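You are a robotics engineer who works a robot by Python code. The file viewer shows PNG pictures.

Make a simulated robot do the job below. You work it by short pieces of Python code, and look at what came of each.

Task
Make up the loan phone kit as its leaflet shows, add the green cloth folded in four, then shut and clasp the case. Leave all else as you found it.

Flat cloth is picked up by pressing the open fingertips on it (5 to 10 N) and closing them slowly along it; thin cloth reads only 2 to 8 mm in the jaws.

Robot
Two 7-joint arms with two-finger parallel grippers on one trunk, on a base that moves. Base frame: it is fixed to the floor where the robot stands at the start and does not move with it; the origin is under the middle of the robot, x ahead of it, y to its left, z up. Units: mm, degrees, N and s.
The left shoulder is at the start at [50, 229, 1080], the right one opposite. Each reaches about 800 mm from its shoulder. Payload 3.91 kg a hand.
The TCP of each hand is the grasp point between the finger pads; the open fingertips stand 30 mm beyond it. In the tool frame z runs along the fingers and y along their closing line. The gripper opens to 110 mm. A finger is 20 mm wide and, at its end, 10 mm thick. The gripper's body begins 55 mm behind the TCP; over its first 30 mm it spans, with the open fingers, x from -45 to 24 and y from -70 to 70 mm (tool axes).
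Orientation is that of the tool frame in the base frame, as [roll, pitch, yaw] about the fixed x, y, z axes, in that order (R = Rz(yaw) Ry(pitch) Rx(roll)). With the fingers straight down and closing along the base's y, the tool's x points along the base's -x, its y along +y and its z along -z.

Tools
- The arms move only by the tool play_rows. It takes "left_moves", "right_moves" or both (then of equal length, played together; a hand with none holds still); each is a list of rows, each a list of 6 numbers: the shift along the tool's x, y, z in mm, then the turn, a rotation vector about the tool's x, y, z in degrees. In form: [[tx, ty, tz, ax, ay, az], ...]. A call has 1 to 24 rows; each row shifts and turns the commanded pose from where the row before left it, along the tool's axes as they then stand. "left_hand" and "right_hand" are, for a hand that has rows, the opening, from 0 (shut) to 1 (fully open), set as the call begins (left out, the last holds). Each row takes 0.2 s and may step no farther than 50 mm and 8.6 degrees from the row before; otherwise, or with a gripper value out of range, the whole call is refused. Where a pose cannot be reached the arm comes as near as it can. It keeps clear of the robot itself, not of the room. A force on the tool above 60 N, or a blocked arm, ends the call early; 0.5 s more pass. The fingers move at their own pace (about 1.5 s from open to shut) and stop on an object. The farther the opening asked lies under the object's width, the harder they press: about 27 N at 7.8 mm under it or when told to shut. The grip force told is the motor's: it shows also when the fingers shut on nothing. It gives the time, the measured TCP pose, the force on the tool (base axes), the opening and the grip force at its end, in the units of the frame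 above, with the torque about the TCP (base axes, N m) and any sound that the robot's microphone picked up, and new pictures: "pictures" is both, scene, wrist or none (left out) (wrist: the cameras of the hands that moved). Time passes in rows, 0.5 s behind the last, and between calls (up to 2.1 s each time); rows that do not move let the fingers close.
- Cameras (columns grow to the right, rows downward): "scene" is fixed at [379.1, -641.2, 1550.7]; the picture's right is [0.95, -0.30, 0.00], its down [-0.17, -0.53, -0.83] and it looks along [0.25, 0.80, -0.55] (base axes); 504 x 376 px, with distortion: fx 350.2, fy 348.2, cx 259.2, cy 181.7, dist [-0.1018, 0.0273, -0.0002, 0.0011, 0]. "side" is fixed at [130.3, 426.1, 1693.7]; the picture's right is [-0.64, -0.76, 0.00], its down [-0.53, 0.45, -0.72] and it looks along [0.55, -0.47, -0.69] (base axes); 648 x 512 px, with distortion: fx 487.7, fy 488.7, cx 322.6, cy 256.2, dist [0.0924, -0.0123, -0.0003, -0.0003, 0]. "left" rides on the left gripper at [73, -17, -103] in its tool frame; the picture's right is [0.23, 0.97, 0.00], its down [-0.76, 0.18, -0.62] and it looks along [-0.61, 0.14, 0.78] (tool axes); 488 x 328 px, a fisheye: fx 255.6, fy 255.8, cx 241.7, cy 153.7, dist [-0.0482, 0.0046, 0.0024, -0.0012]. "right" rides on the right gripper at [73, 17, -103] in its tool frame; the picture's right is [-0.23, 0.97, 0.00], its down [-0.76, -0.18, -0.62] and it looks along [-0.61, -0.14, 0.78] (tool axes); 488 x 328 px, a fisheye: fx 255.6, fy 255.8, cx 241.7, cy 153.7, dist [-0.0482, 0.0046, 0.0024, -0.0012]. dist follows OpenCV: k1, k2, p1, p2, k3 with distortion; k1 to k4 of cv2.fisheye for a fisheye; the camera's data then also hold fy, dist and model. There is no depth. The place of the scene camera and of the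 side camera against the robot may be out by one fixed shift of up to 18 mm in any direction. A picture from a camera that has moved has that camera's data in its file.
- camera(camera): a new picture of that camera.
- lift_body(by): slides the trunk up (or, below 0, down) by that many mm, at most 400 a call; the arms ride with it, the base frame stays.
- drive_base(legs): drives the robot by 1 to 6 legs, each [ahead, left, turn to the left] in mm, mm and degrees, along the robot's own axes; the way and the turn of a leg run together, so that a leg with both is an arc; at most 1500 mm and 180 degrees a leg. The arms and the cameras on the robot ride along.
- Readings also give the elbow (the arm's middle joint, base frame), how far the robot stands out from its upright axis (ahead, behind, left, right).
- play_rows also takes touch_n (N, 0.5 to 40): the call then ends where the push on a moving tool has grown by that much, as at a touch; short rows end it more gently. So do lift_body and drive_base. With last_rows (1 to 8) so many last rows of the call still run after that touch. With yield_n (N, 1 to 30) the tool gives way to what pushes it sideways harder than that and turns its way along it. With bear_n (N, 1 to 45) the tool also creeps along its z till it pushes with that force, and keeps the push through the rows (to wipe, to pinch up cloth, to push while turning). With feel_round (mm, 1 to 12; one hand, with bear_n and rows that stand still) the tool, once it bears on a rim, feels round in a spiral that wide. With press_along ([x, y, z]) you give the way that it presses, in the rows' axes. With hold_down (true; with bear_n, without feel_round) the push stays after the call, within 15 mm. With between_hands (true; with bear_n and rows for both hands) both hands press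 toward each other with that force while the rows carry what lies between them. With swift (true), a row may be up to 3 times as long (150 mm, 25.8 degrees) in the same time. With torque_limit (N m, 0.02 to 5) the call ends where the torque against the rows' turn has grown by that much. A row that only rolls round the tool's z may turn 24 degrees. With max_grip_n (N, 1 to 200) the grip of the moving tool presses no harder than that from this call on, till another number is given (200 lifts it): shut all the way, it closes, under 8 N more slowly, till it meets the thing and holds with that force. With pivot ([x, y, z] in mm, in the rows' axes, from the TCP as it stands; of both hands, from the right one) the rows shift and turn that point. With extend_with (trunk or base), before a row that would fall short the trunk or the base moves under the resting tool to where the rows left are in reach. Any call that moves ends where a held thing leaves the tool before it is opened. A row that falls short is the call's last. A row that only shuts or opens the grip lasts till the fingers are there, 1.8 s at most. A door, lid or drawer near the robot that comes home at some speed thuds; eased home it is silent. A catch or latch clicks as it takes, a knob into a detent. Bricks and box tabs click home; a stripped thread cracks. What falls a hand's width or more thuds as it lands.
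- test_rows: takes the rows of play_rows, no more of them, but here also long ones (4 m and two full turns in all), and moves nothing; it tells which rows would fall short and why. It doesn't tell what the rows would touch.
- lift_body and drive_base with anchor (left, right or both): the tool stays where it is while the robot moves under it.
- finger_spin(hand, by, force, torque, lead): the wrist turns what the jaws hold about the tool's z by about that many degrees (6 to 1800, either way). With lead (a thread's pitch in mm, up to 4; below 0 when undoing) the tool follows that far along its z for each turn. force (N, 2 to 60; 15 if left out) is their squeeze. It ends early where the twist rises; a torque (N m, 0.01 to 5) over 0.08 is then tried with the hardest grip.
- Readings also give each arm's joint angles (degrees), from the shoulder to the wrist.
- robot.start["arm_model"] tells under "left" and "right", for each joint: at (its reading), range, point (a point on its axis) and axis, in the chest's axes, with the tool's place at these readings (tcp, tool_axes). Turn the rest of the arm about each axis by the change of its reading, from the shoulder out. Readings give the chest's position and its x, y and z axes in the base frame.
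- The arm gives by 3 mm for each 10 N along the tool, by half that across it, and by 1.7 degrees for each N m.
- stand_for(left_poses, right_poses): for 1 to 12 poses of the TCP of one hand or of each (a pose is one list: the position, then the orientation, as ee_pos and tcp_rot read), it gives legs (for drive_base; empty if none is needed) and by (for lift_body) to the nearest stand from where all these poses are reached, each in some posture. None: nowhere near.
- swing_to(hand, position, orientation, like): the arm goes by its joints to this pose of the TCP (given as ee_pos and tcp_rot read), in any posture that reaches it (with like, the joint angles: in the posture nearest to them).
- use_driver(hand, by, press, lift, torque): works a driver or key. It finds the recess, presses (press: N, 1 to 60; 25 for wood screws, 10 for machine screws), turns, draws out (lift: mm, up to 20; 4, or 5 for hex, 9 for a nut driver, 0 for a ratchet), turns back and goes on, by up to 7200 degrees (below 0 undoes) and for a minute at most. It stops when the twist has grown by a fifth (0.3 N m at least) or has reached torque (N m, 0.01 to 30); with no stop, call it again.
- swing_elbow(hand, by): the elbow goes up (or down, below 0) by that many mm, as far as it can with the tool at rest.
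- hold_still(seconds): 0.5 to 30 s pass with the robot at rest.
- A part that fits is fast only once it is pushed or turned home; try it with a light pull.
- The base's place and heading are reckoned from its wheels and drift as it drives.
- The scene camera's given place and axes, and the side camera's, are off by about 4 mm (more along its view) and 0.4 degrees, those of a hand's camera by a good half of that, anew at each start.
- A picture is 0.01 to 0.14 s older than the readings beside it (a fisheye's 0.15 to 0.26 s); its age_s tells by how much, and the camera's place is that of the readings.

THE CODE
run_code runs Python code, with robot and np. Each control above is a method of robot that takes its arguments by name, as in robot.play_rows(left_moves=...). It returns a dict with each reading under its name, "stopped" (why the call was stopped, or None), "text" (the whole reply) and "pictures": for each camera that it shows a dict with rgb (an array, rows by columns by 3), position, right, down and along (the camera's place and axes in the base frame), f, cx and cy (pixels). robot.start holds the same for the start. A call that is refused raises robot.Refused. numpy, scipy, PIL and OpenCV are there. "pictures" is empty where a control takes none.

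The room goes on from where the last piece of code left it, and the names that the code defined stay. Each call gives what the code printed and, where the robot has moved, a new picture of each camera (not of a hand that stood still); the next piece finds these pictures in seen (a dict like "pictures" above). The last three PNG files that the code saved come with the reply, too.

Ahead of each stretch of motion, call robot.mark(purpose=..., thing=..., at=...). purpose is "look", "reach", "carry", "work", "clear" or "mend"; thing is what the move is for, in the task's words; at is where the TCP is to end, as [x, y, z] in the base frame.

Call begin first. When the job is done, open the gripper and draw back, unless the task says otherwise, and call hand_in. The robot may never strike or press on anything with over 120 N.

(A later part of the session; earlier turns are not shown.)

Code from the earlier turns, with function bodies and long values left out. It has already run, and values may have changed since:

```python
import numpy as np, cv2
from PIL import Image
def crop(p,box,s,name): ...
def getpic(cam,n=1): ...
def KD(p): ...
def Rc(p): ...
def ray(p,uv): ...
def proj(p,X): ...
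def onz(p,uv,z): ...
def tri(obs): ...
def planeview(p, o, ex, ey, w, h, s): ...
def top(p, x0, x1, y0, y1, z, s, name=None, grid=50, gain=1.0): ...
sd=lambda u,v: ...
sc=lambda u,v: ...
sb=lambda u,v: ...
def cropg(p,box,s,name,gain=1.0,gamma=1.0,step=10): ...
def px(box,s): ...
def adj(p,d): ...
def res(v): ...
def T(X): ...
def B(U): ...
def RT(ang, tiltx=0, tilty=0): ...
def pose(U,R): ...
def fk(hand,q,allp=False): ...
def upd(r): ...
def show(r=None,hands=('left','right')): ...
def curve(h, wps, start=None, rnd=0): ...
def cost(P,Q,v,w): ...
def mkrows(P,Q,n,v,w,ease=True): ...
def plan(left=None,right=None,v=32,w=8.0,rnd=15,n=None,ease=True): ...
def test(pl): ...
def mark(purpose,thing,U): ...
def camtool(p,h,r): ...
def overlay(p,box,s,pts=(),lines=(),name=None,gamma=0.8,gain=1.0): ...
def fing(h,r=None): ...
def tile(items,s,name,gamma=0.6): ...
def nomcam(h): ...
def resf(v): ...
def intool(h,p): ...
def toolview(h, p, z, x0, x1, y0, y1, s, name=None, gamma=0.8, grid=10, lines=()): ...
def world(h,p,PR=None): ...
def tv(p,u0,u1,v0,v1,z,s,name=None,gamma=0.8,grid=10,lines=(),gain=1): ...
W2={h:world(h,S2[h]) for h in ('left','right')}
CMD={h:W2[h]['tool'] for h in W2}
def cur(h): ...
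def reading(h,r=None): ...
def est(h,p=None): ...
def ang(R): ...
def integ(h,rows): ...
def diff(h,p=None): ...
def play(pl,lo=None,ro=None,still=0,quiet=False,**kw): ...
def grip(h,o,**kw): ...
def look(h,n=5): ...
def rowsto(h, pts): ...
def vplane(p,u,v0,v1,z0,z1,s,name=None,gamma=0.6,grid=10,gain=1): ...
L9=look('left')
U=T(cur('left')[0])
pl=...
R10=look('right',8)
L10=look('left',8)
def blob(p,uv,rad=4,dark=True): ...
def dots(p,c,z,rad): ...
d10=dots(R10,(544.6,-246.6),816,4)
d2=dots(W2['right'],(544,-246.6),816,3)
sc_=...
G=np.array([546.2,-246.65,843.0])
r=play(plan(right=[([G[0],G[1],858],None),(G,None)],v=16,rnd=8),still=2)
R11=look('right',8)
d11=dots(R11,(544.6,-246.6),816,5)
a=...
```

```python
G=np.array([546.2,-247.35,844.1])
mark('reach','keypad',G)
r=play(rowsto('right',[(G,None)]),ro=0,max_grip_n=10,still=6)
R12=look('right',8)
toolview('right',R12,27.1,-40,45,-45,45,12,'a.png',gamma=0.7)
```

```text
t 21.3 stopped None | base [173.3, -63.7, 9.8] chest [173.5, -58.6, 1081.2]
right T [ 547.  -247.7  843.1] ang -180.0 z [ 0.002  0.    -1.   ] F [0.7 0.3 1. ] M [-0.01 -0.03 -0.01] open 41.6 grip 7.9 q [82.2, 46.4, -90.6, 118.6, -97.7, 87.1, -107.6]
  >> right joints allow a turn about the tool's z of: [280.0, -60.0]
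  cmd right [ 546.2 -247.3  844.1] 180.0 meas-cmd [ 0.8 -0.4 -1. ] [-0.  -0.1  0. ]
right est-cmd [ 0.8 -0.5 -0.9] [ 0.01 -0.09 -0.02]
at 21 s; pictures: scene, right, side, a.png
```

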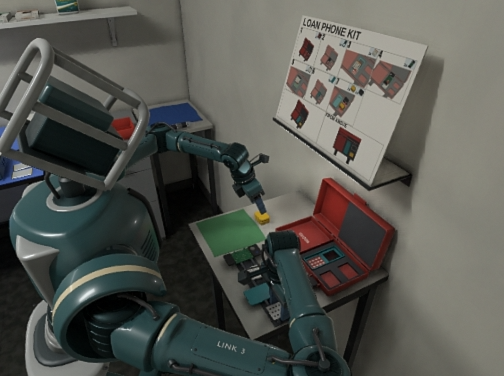

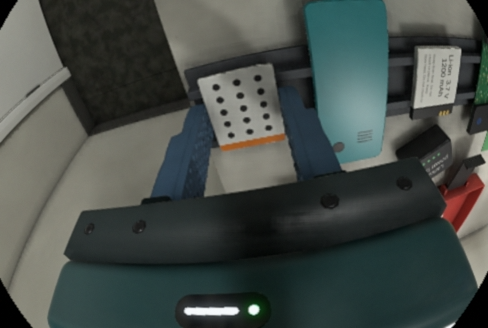

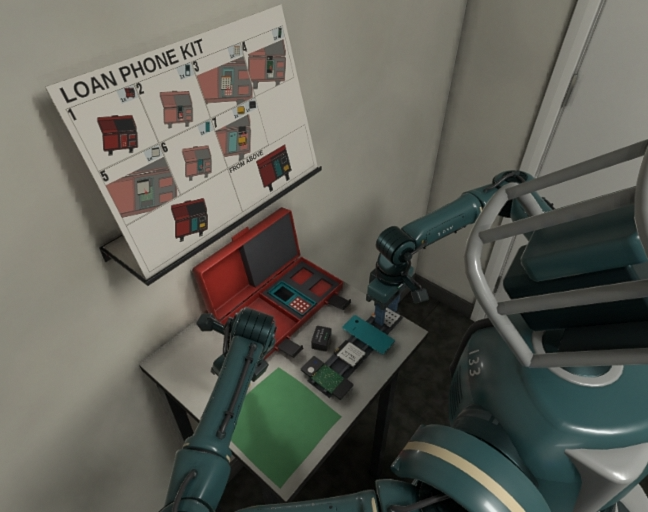

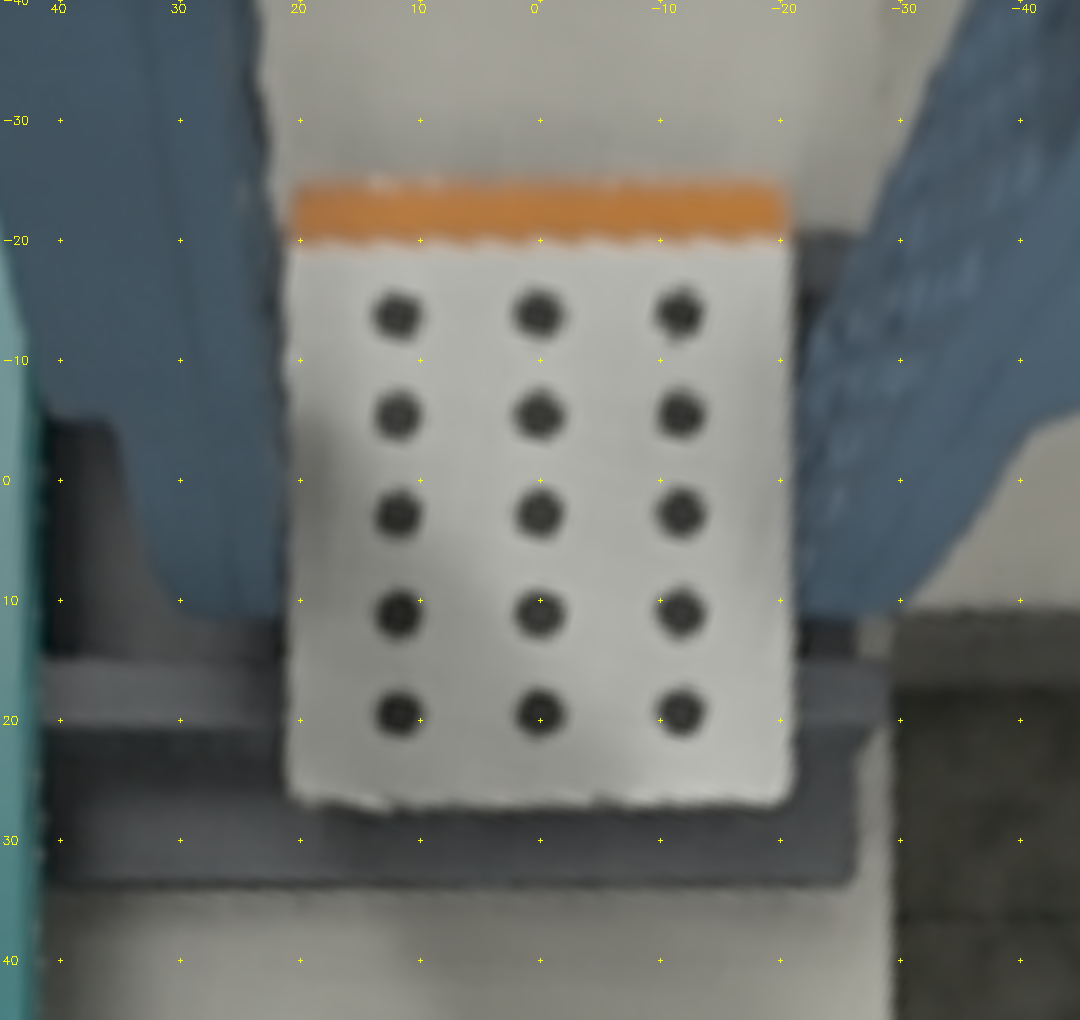

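```python
H=np.array([724,-150.5,857])
mark('carry','keypad',H)
pl=plan(right=[([548,-246,874],None),([640,-200,880],None),([720,-152,872],None),(H,None)],v=30,rnd=12); test(pl)
r=play(pl,still=3)
R13=look('right',8)
toolview('right',R13,857-813.5,-95,50,-45,45,8,'a.png',gamma=0.6)
toolview('right',R13,27.1,-40,45,-45,45,12,'b.png',gamma=0.7)
```

```text
right_moves 10
every row is in reach
t 24.0 stopped None | base [173.3, -63.7, 9.8] chest [174.2, -59.7, 1081.6]
right T [ 724.8 -148.5  856. ] ang -180.0 z [-0.     0.002 -1.   ] F [1.  0.  0.5] M [ 0.02  0.02 -0.02] open 41.6 grip 8.0 q [85.8, 12.9, -89.5, 62.8, -93.4, 87.7, -130.1]
  >> right joints allow a turn about the tool's z of: [300.0, -40.0]
  cmd right [ 724.  -150.5  857. ] 180.0 meas-cmd [ 0.8  2.  -1. ] [0.1 0.  0. ]
right est-cmd [ 1.   1.3 -1.3] [ 0.07  0.04 -0.02]
at 24 s; pictures: scene, right, side, a.png, b.png
```

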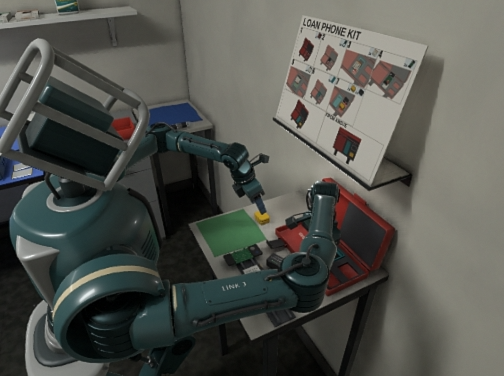

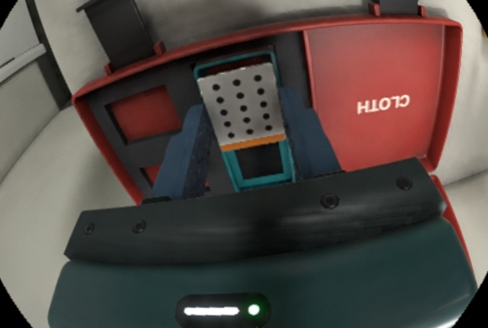

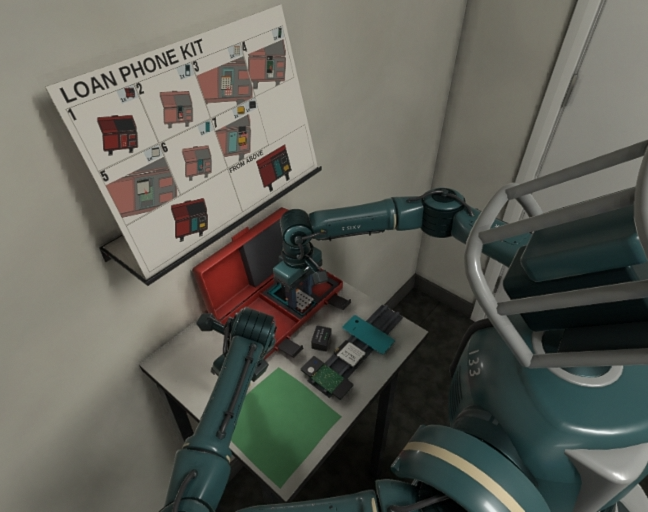

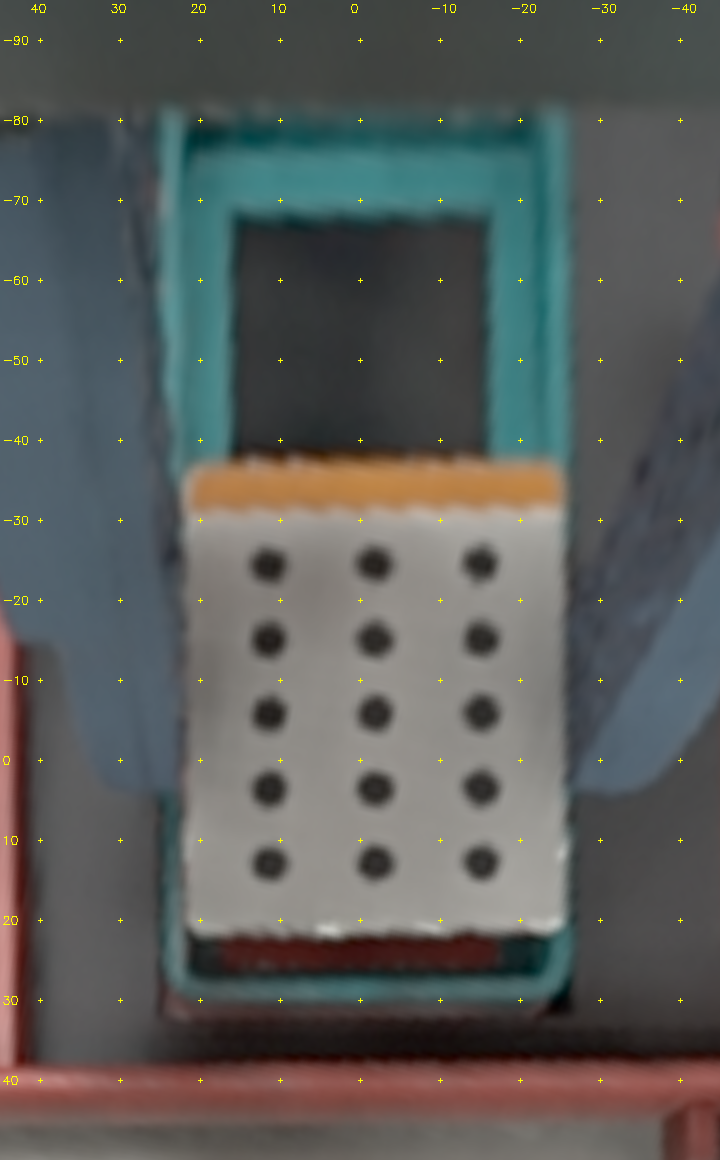

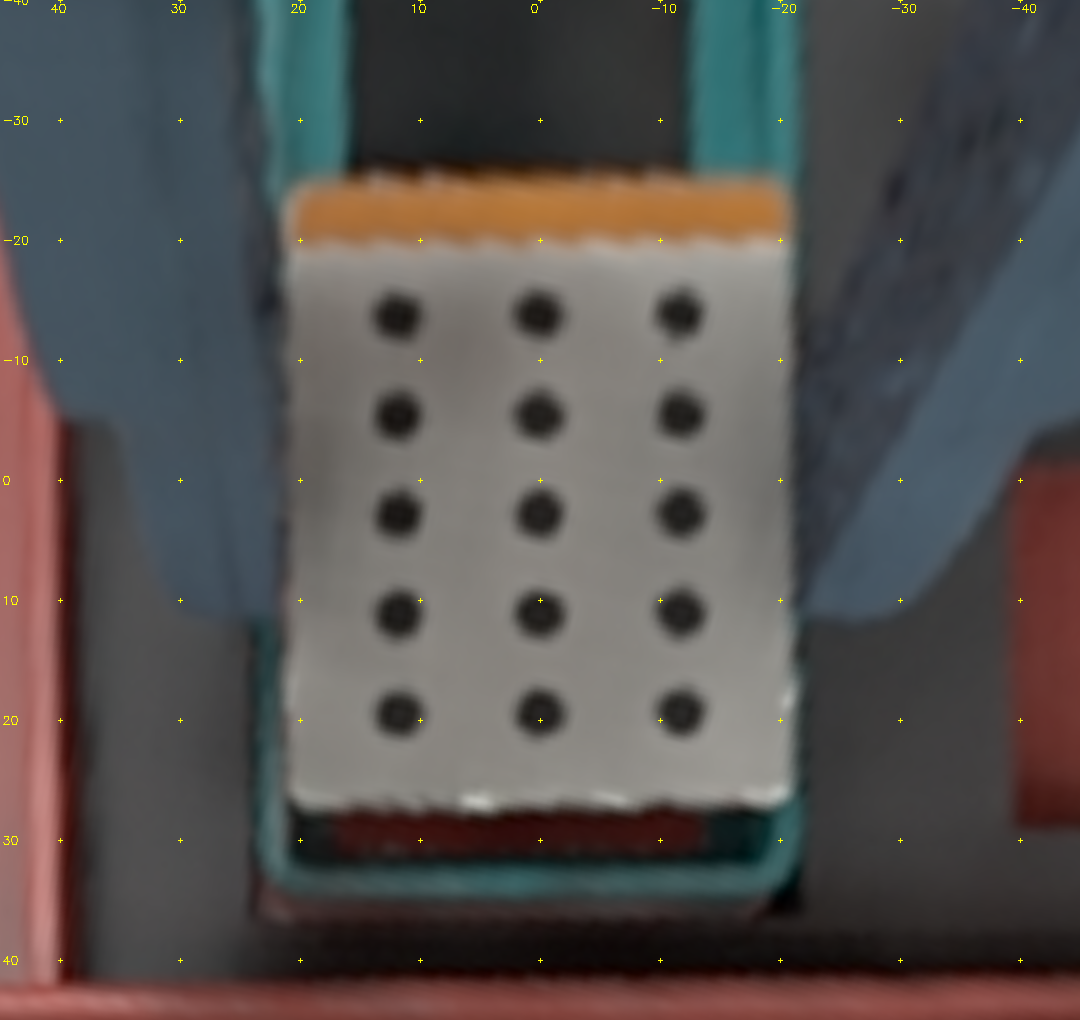

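```python
def rel(h,rows,**kw): return play({h+'_moves':[list(map(float,w))+[0.]*(6-len(w)) for w in rows]},**kw)
mark('carry','keypad',T(cur('right')[0])+[0.9,-0.85,-12.5])
r=rel('right',[[-0.9,-0.85,4,0,0,-0.17],[0,0,3],[0,0,2],[0,0,1.2],[0,0,1],[0,0,1],[0,0,1]],touch_n=2.5,still=3)
R14=look('right',8)
toolview('right',R14,30,-85,50,-45,45,9,'a.png',gamma=0.6)
```

```text
t 26.2 stopped None | base [173.3, -63.7, 9.8] chest [174.2, -59.7, 1081.6]
right T [ 725.3 -150.4  845.1] ang -180.0 z [-0.     0.002 -1.   ] F [-0.4 -0.4  0. ] M [-0.01 -0.01  0.01] open 41.6 grip 8.1 q [84.7, 12.7, -89.9, 62.1, -93.9, 86.6, -130.5]
  >> right joints allow a turn about the tool's z of: [300.0, -40.0]
  cmd right [ 724.9 -151.3  843.8] -179.83 meas-cmd [0.4 0.9 1.3] [ 0.1   0.   -0.17]
right est-cmd [0.4 0.4 1.2] [ 0.07  0.04 -0.22]
at 26 s; pictures: scene, right, side, a.png
```

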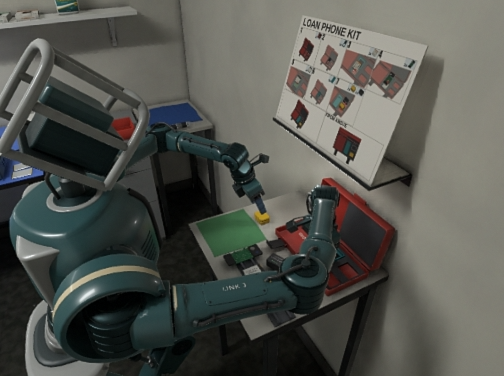

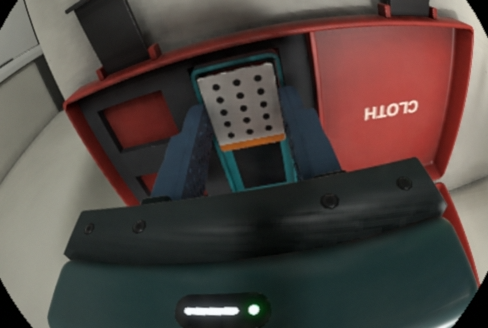

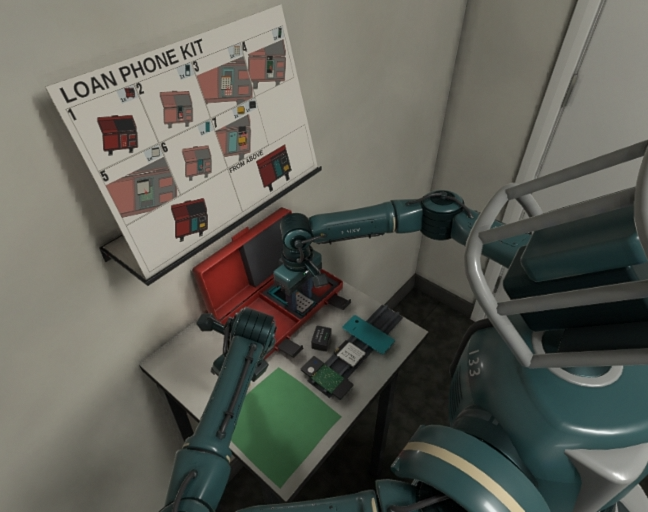

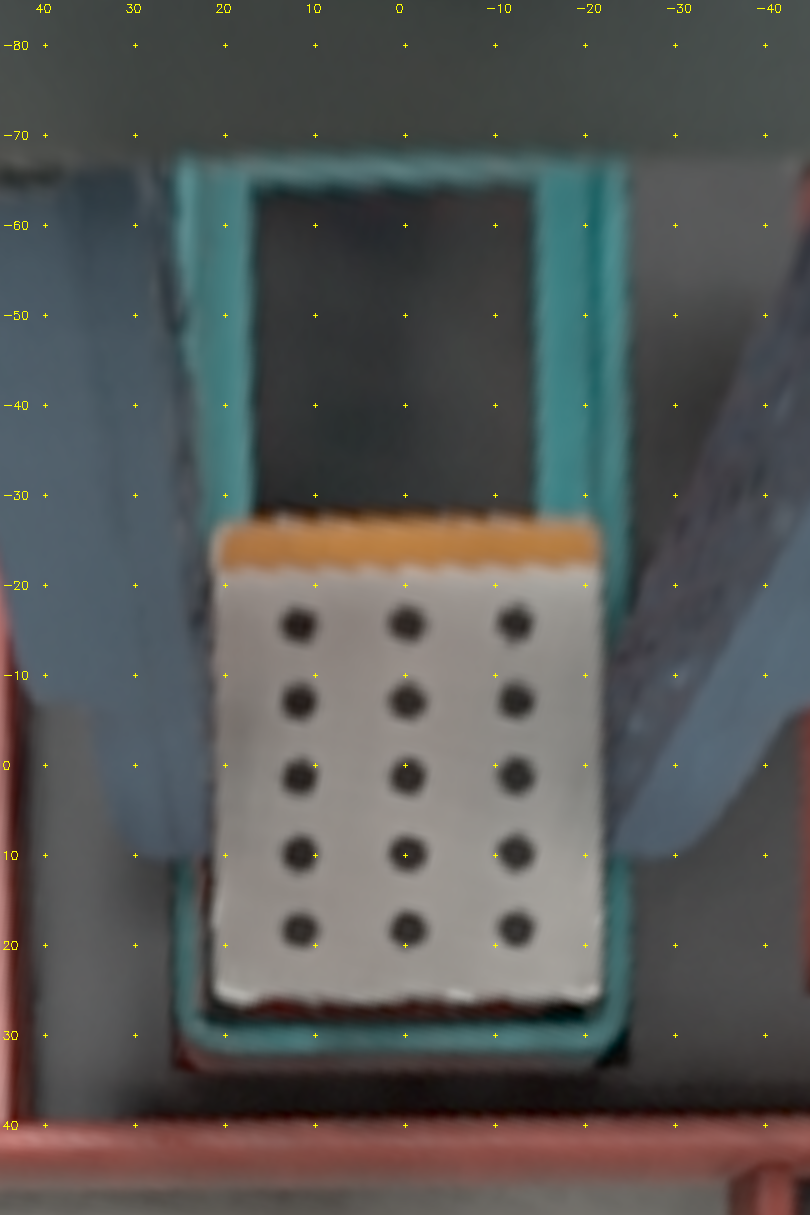

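```python
mark('clear','keypad',T(cur('right')[0]))
r=grip('right',50,still=2)
R15=look('right',8)
toolview('right',R15,30,-85,50,-45,45,9,'a.png',gamma=0.6)
```

```text
t 27.2 stopped None | base [173.3, -63.7, 9.8] chest [174.2, -59.7, 1081.6]
right T [ 725.3 -150.4  845.1] ang -180.0 z [-0.     0.002 -1.   ] F [ 0.8 -0.3  0.4] M [0.   0.01 0.  ] open 50.7 grip 0.1 q [84.8, 12.7, -89.9, 62.1, -93.9, 86.6, -130.5]
  >> right joints allow a turn about the tool's z of: [300.0, -40.0]
  cmd right [ 724.9 -151.3  843.8] -179.83 meas-cmd [0.4 0.9 1.3] [ 0.1   0.   -0.17]
right est-cmd [0.4 0.4 1.2] [ 0.07  0.03 -0.22]
at 27 s; pictures: scene, right, side, a.png
```

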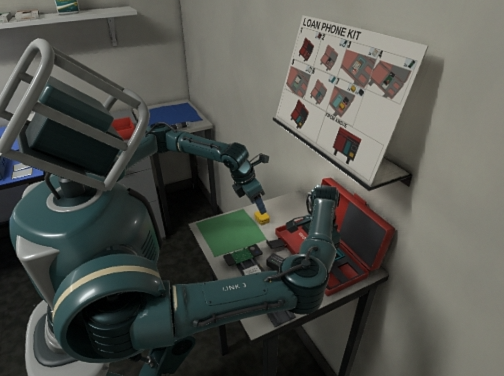

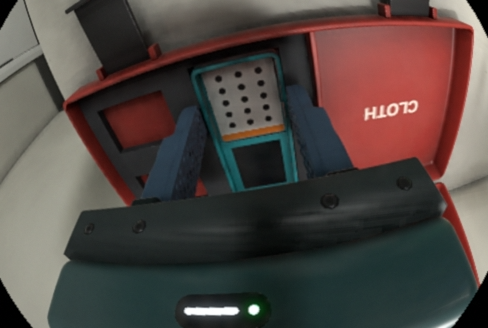

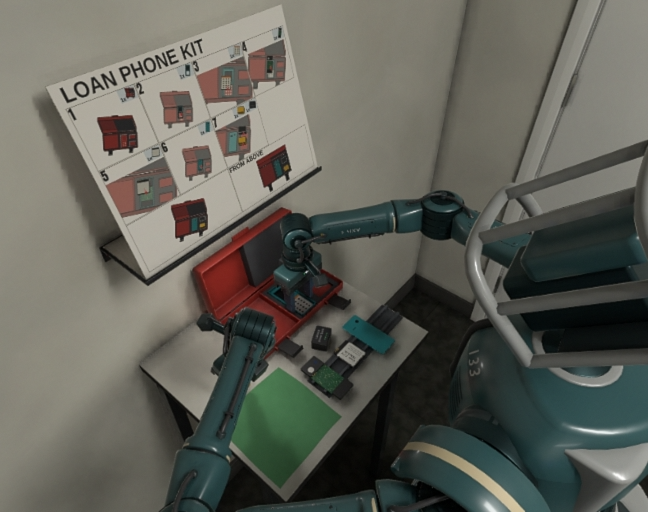

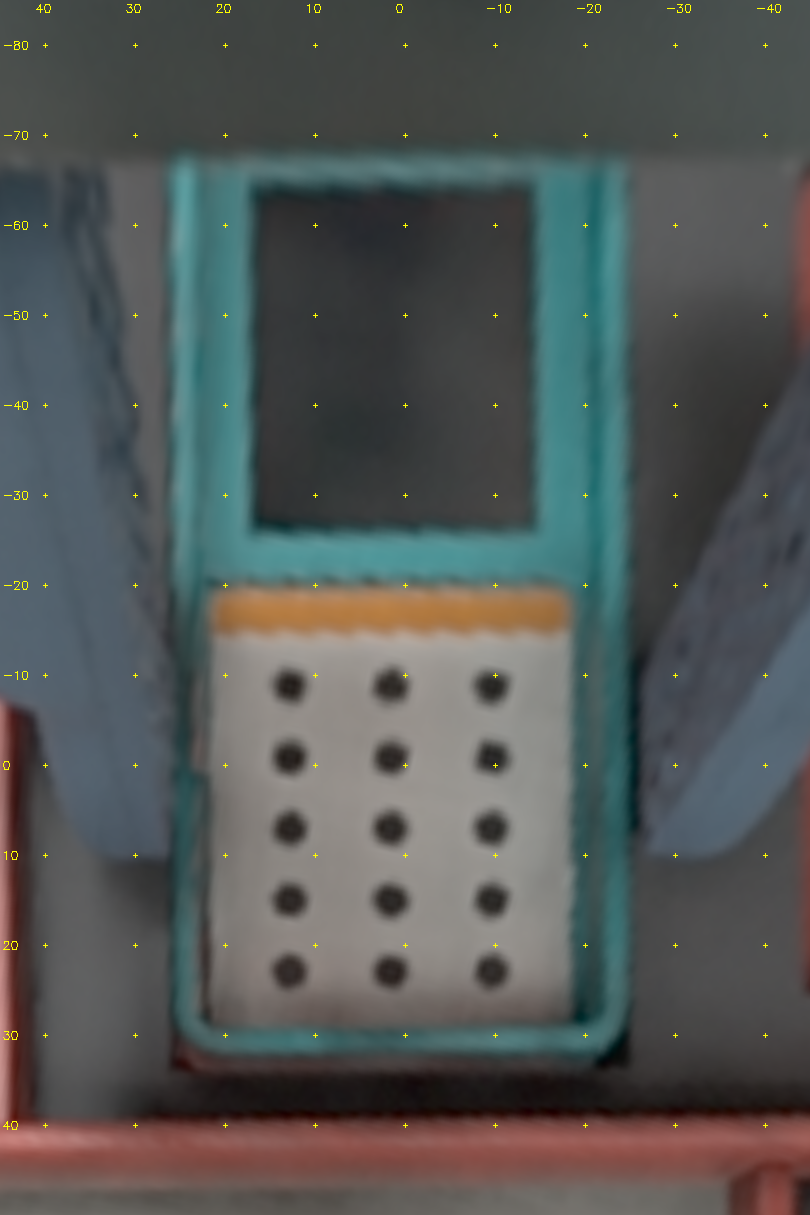

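```python
U=T(cur('right')[0]); SHELLREF=U.copy()
H=np.array([534,-37.5,874])
pl=plan(right=[([U[0],U[1],874],None),([630,-95,882],RT(180)),(H,None)],v=32,rnd=12); test(pl)
mark('reach','circuit board',H)
r=play(pl,ro=58,still=3)
R16=look('right',8)
tv(R16,485,620,-140,10,818.5,8,'a.png',gamma=0.6)
cropg(R16,(120,0,400,190),5,'b.png',gamma=0.6)
```

```text
right_moves 9
every row is in reach
t 29.7 stopped None | base [173.3, -63.7, 9.8] chest [174.1, -59.7, 1081.6]
right T [535.3 -39.3 872.9] ang -180.0 z [-0.     0.002 -1.   ] F [-1.   0.6 -0.1] M [ 0.01  0.01 -0.02] open 58.8 grip 0.0 q [86.4, 7.8, -89.6, 98.8, -93.6, 90.4, -89.0]
  >> right joints allow a turn about the tool's z of: [260.0, -80.0]
  cmd right [534.  -37.5 874. ] 180.0 meas-cmd [ 1.3 -1.8 -1.1] [ 0.1 -0.   0. ]
right est-cmd [ 0.9 -1.3 -0.9] [ 0.1   0.02 -0.05]
at 30 s; pictures: scene, right, side, a.png, b.png
```

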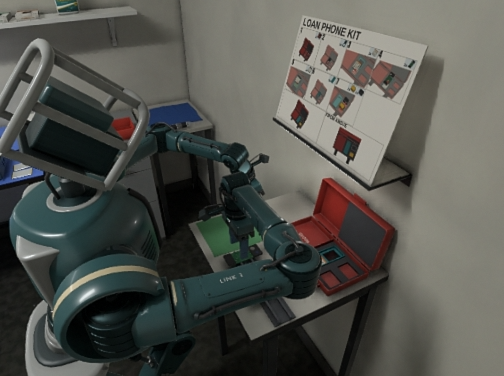

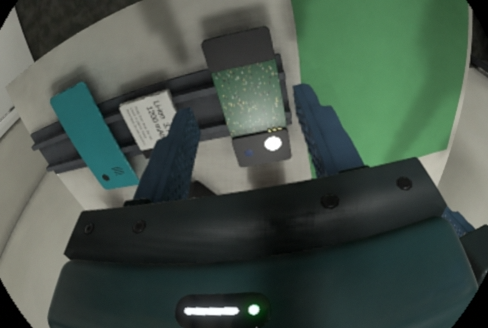

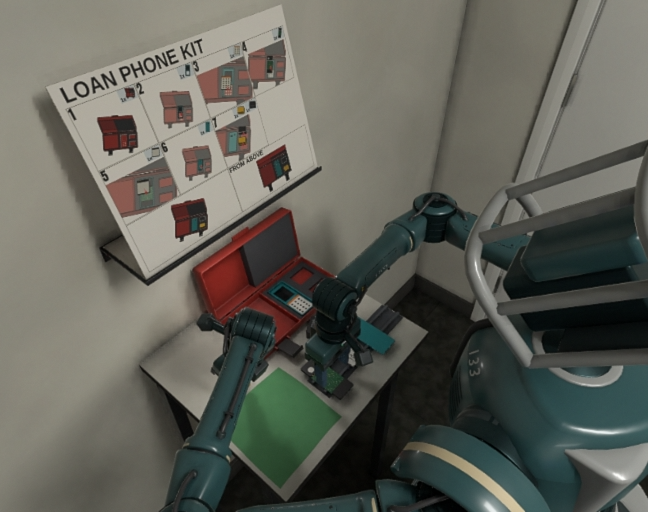

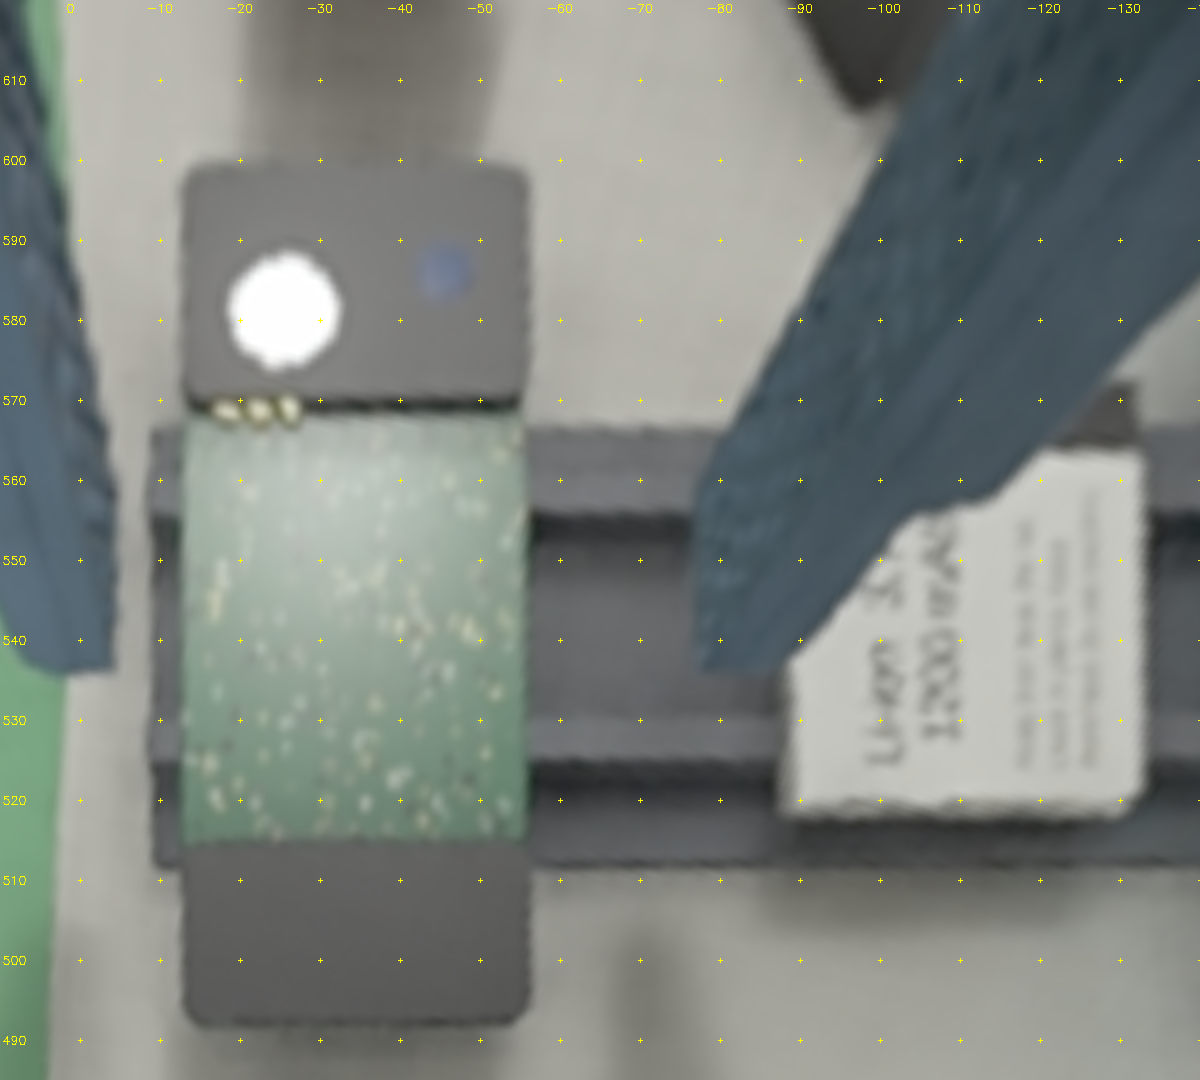

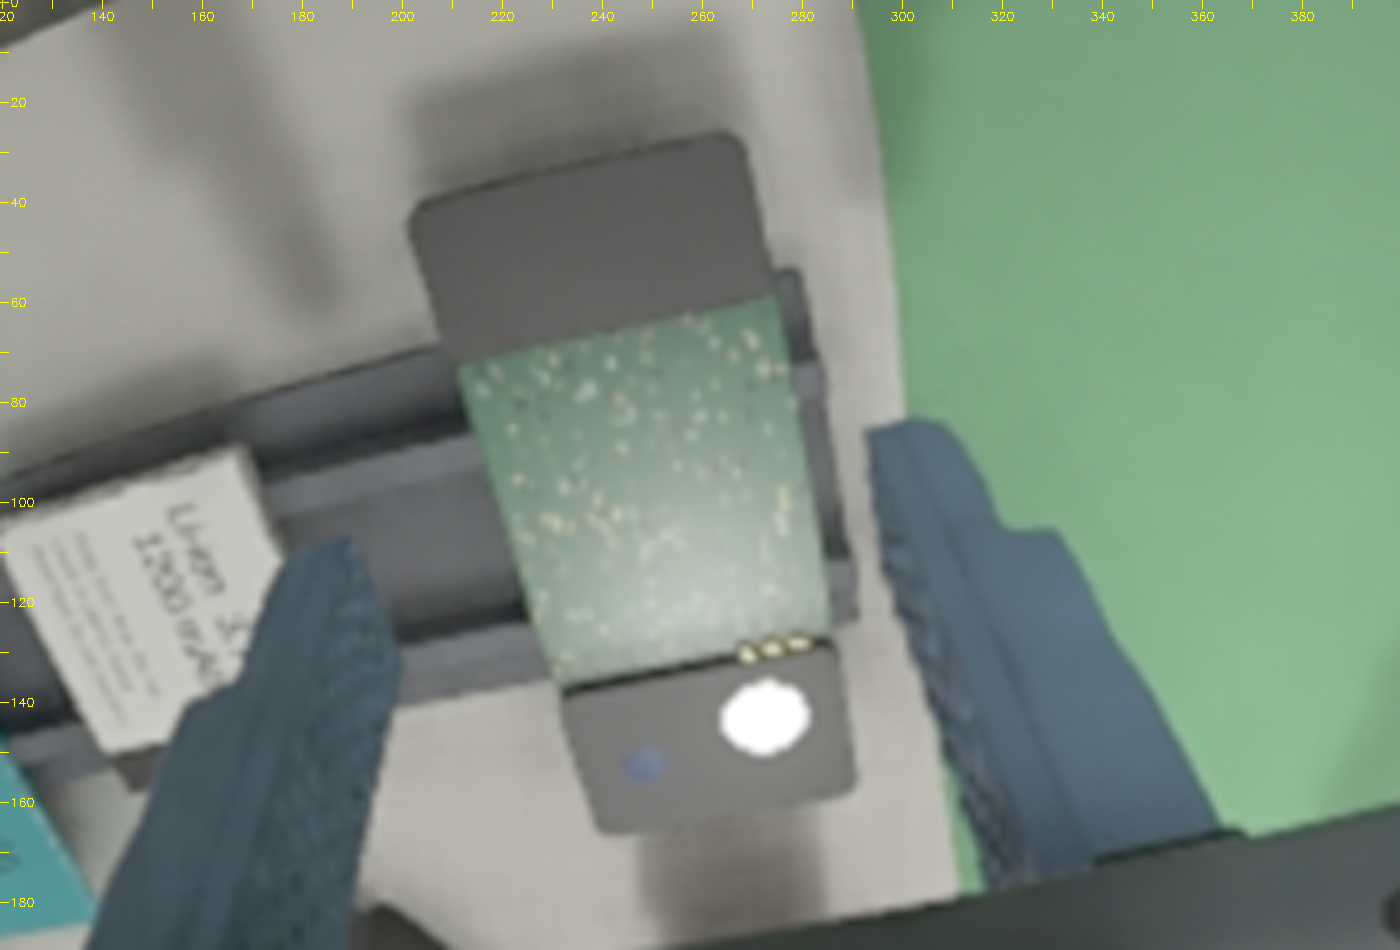

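```python
G=np.array([503.8,-34.6,846.0])
mark('reach','circuit board',G)
r=play(plan(right=[([G[0],G[1],857],None),(G,None)],v=18,rnd=8),still=3)
R17=look('right',8)
Image.fromarray(np.hstack([tv(R17,485,575,-70,0,818.5,9,gamma=0.6),tv(R16,485,575,-70,0,818.5,9,gamma=0.6)])).save('a.png')
```

```text
t 31.0 stopped None | base [173.3, -63.7, 9.8] chest [174.2, -59.7, 1081.6]
right T [504.  -36.2 846.1] ang -180.0 z [-0.     0.002 -1.   ] F [-0.3 -0.5 -0.7] M [-0.01 -0.02  0.01] open 58.8 grip 0.0 q [83.7, 7.4, -92.4, 103.7, -96.9, 88.2, -83.4]
  >> right joints allow a turn about the tool's z of: [260.0, -80.0]
  cmd right [503.8 -34.6 846. ] 180.0 meas-cmd [ 0.2 -1.6  0.1] [ 0.1 -0.   0. ]
right est-cmd [ 0.2 -1.9 -0.1] [ 0.09  0.08 -0.02]
at 31 s; pictures: scene, right, side, a.png
```

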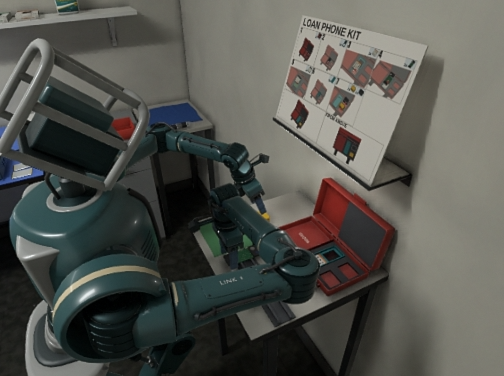

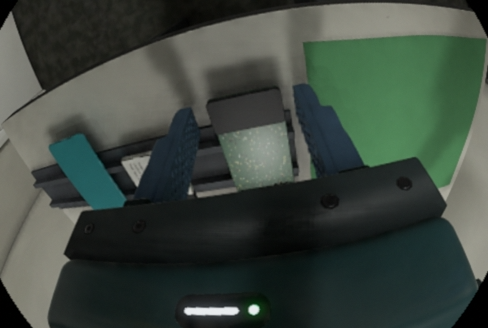

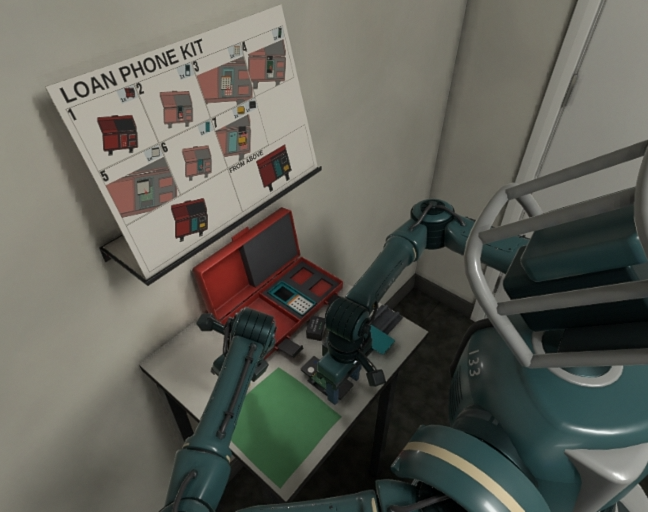

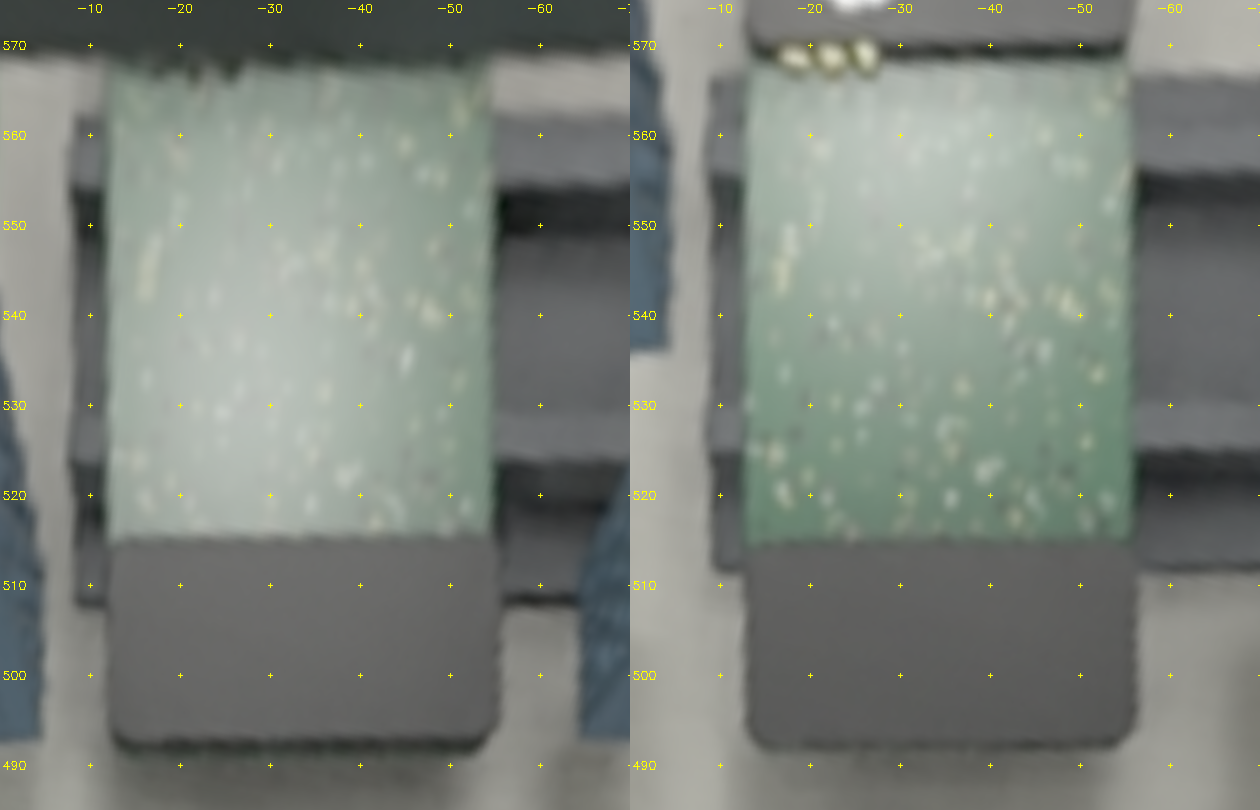

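```python
G=np.array([504.2,-33.8,846.7])
mark('reach','circuit board',G)
r=play(rowsto('right',[(G,None)]),ro=0,max_grip_n=16,still=6)
R18=look('right',8)
toolview('right',R18,27.3,-70,30,-40,40,11,'a.png',gamma=0.7)
```

```text
t 32.5 stopped None | base [173.3, -63.7, 9.8] chest [174.2, -59.7, 1081.6]
right T [504.6 -35.7 847.3] ang -180.0 z [-0.     0.002 -1.   ] F [-0.4 -0.3 -0.5] M [ 0.01 -0.   -0.03] open 41.2 grip 15.7 q [83.8, 7.3, -92.3, 103.5, -96.7, 88.3, -83.5]
  >> right joints allow a turn about the tool's z of: [260.0, -80.0]
  cmd right [504.2 -33.8 846.7] 180.0 meas-cmd [ 0.4 -1.9  0.6] [ 0.1 -0.   0. ]
right est-cmd [ 0.6 -2.   0.2] [ 0.11  0.02 -0.02]
at 33 s; pictures: scene, right, side, a.png
```

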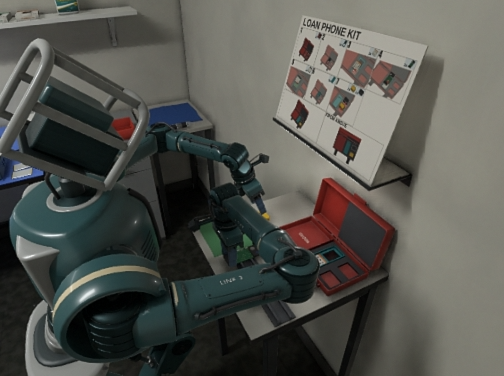

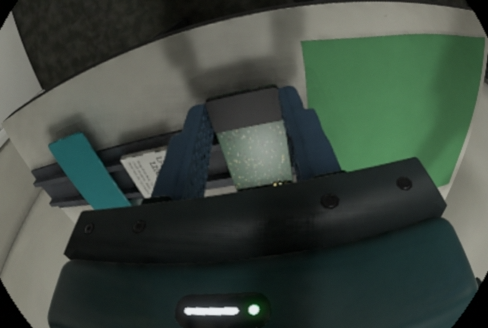

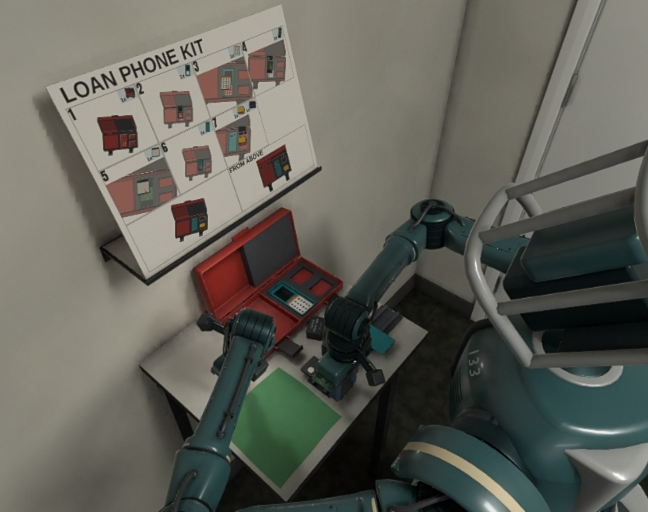

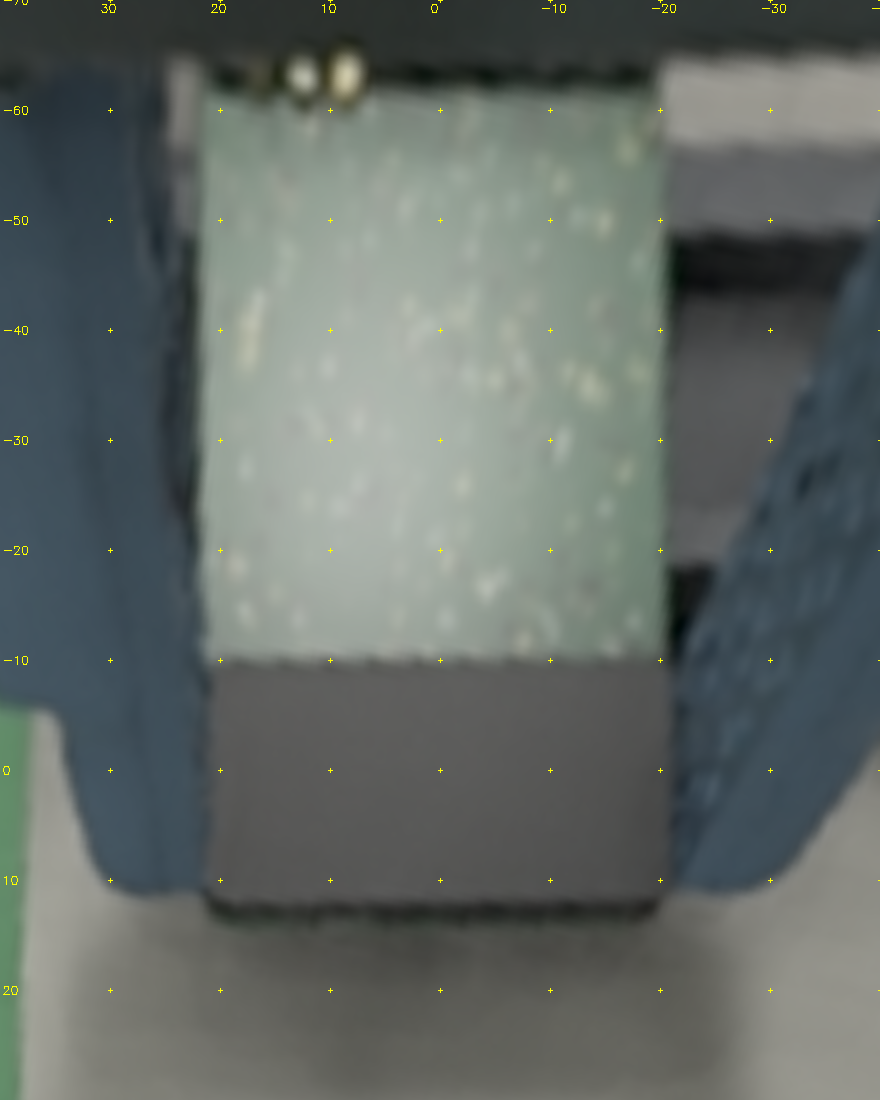

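```python
H=np.array([708.6,-151.0,853.5])
mark('carry','circuit board',H)
pl=plan(right=[([505,-35,876],None),([610,-100,882],None),([705,-149,874],RT(180.1)),(H,None)],v=30,rnd=12); test(pl)
r=play(pl,still=3)
R19=look('right',8)
Image.fromarray(np.hstack([toolview('right',R19,39.7,-80,30,-35,35,10,gamma=0.6),toolview('right',R19,27.3,-80,30,-35,35,10,gamma=0.6)])).save('a.png')
```

```text
right_moves 11
every row is in reach
t 34.5 stopped stopped in row 8 (right hand): the held thing left the tool; the commanded pose is now the measured one | base [173.2, -63.7, 9.8] chest [174.3, -59.7, 1081.6]
right T [ 621.6 -106.9  879.3] ang 179.9 z [-0.003  0.003 -1.   ] F [-0.1 -0.3  0.6] M [0.01 0.02 0.  ] open 23.2 grip 0.1 q [87.2, 16.9, -88.6, 89.4, -92.4, 90.5, -107.4]
  >> right joints allow a turn about the tool's z of: [280.0, -60.0]
  >> stopped in row 8 (right hand): the held thing left the tool; the commanded pose is now the measured one
  cmd right [ 621.6 -106.9  879.3] 179.9 meas-cmd [0. 0. 0.] [0. 0. 0.]
right est-cmd [ 0.6 -0.2  0.5] [-0.03  0.01 -0.03]
at 35 s; pictures: scene, right, side, a.png
```

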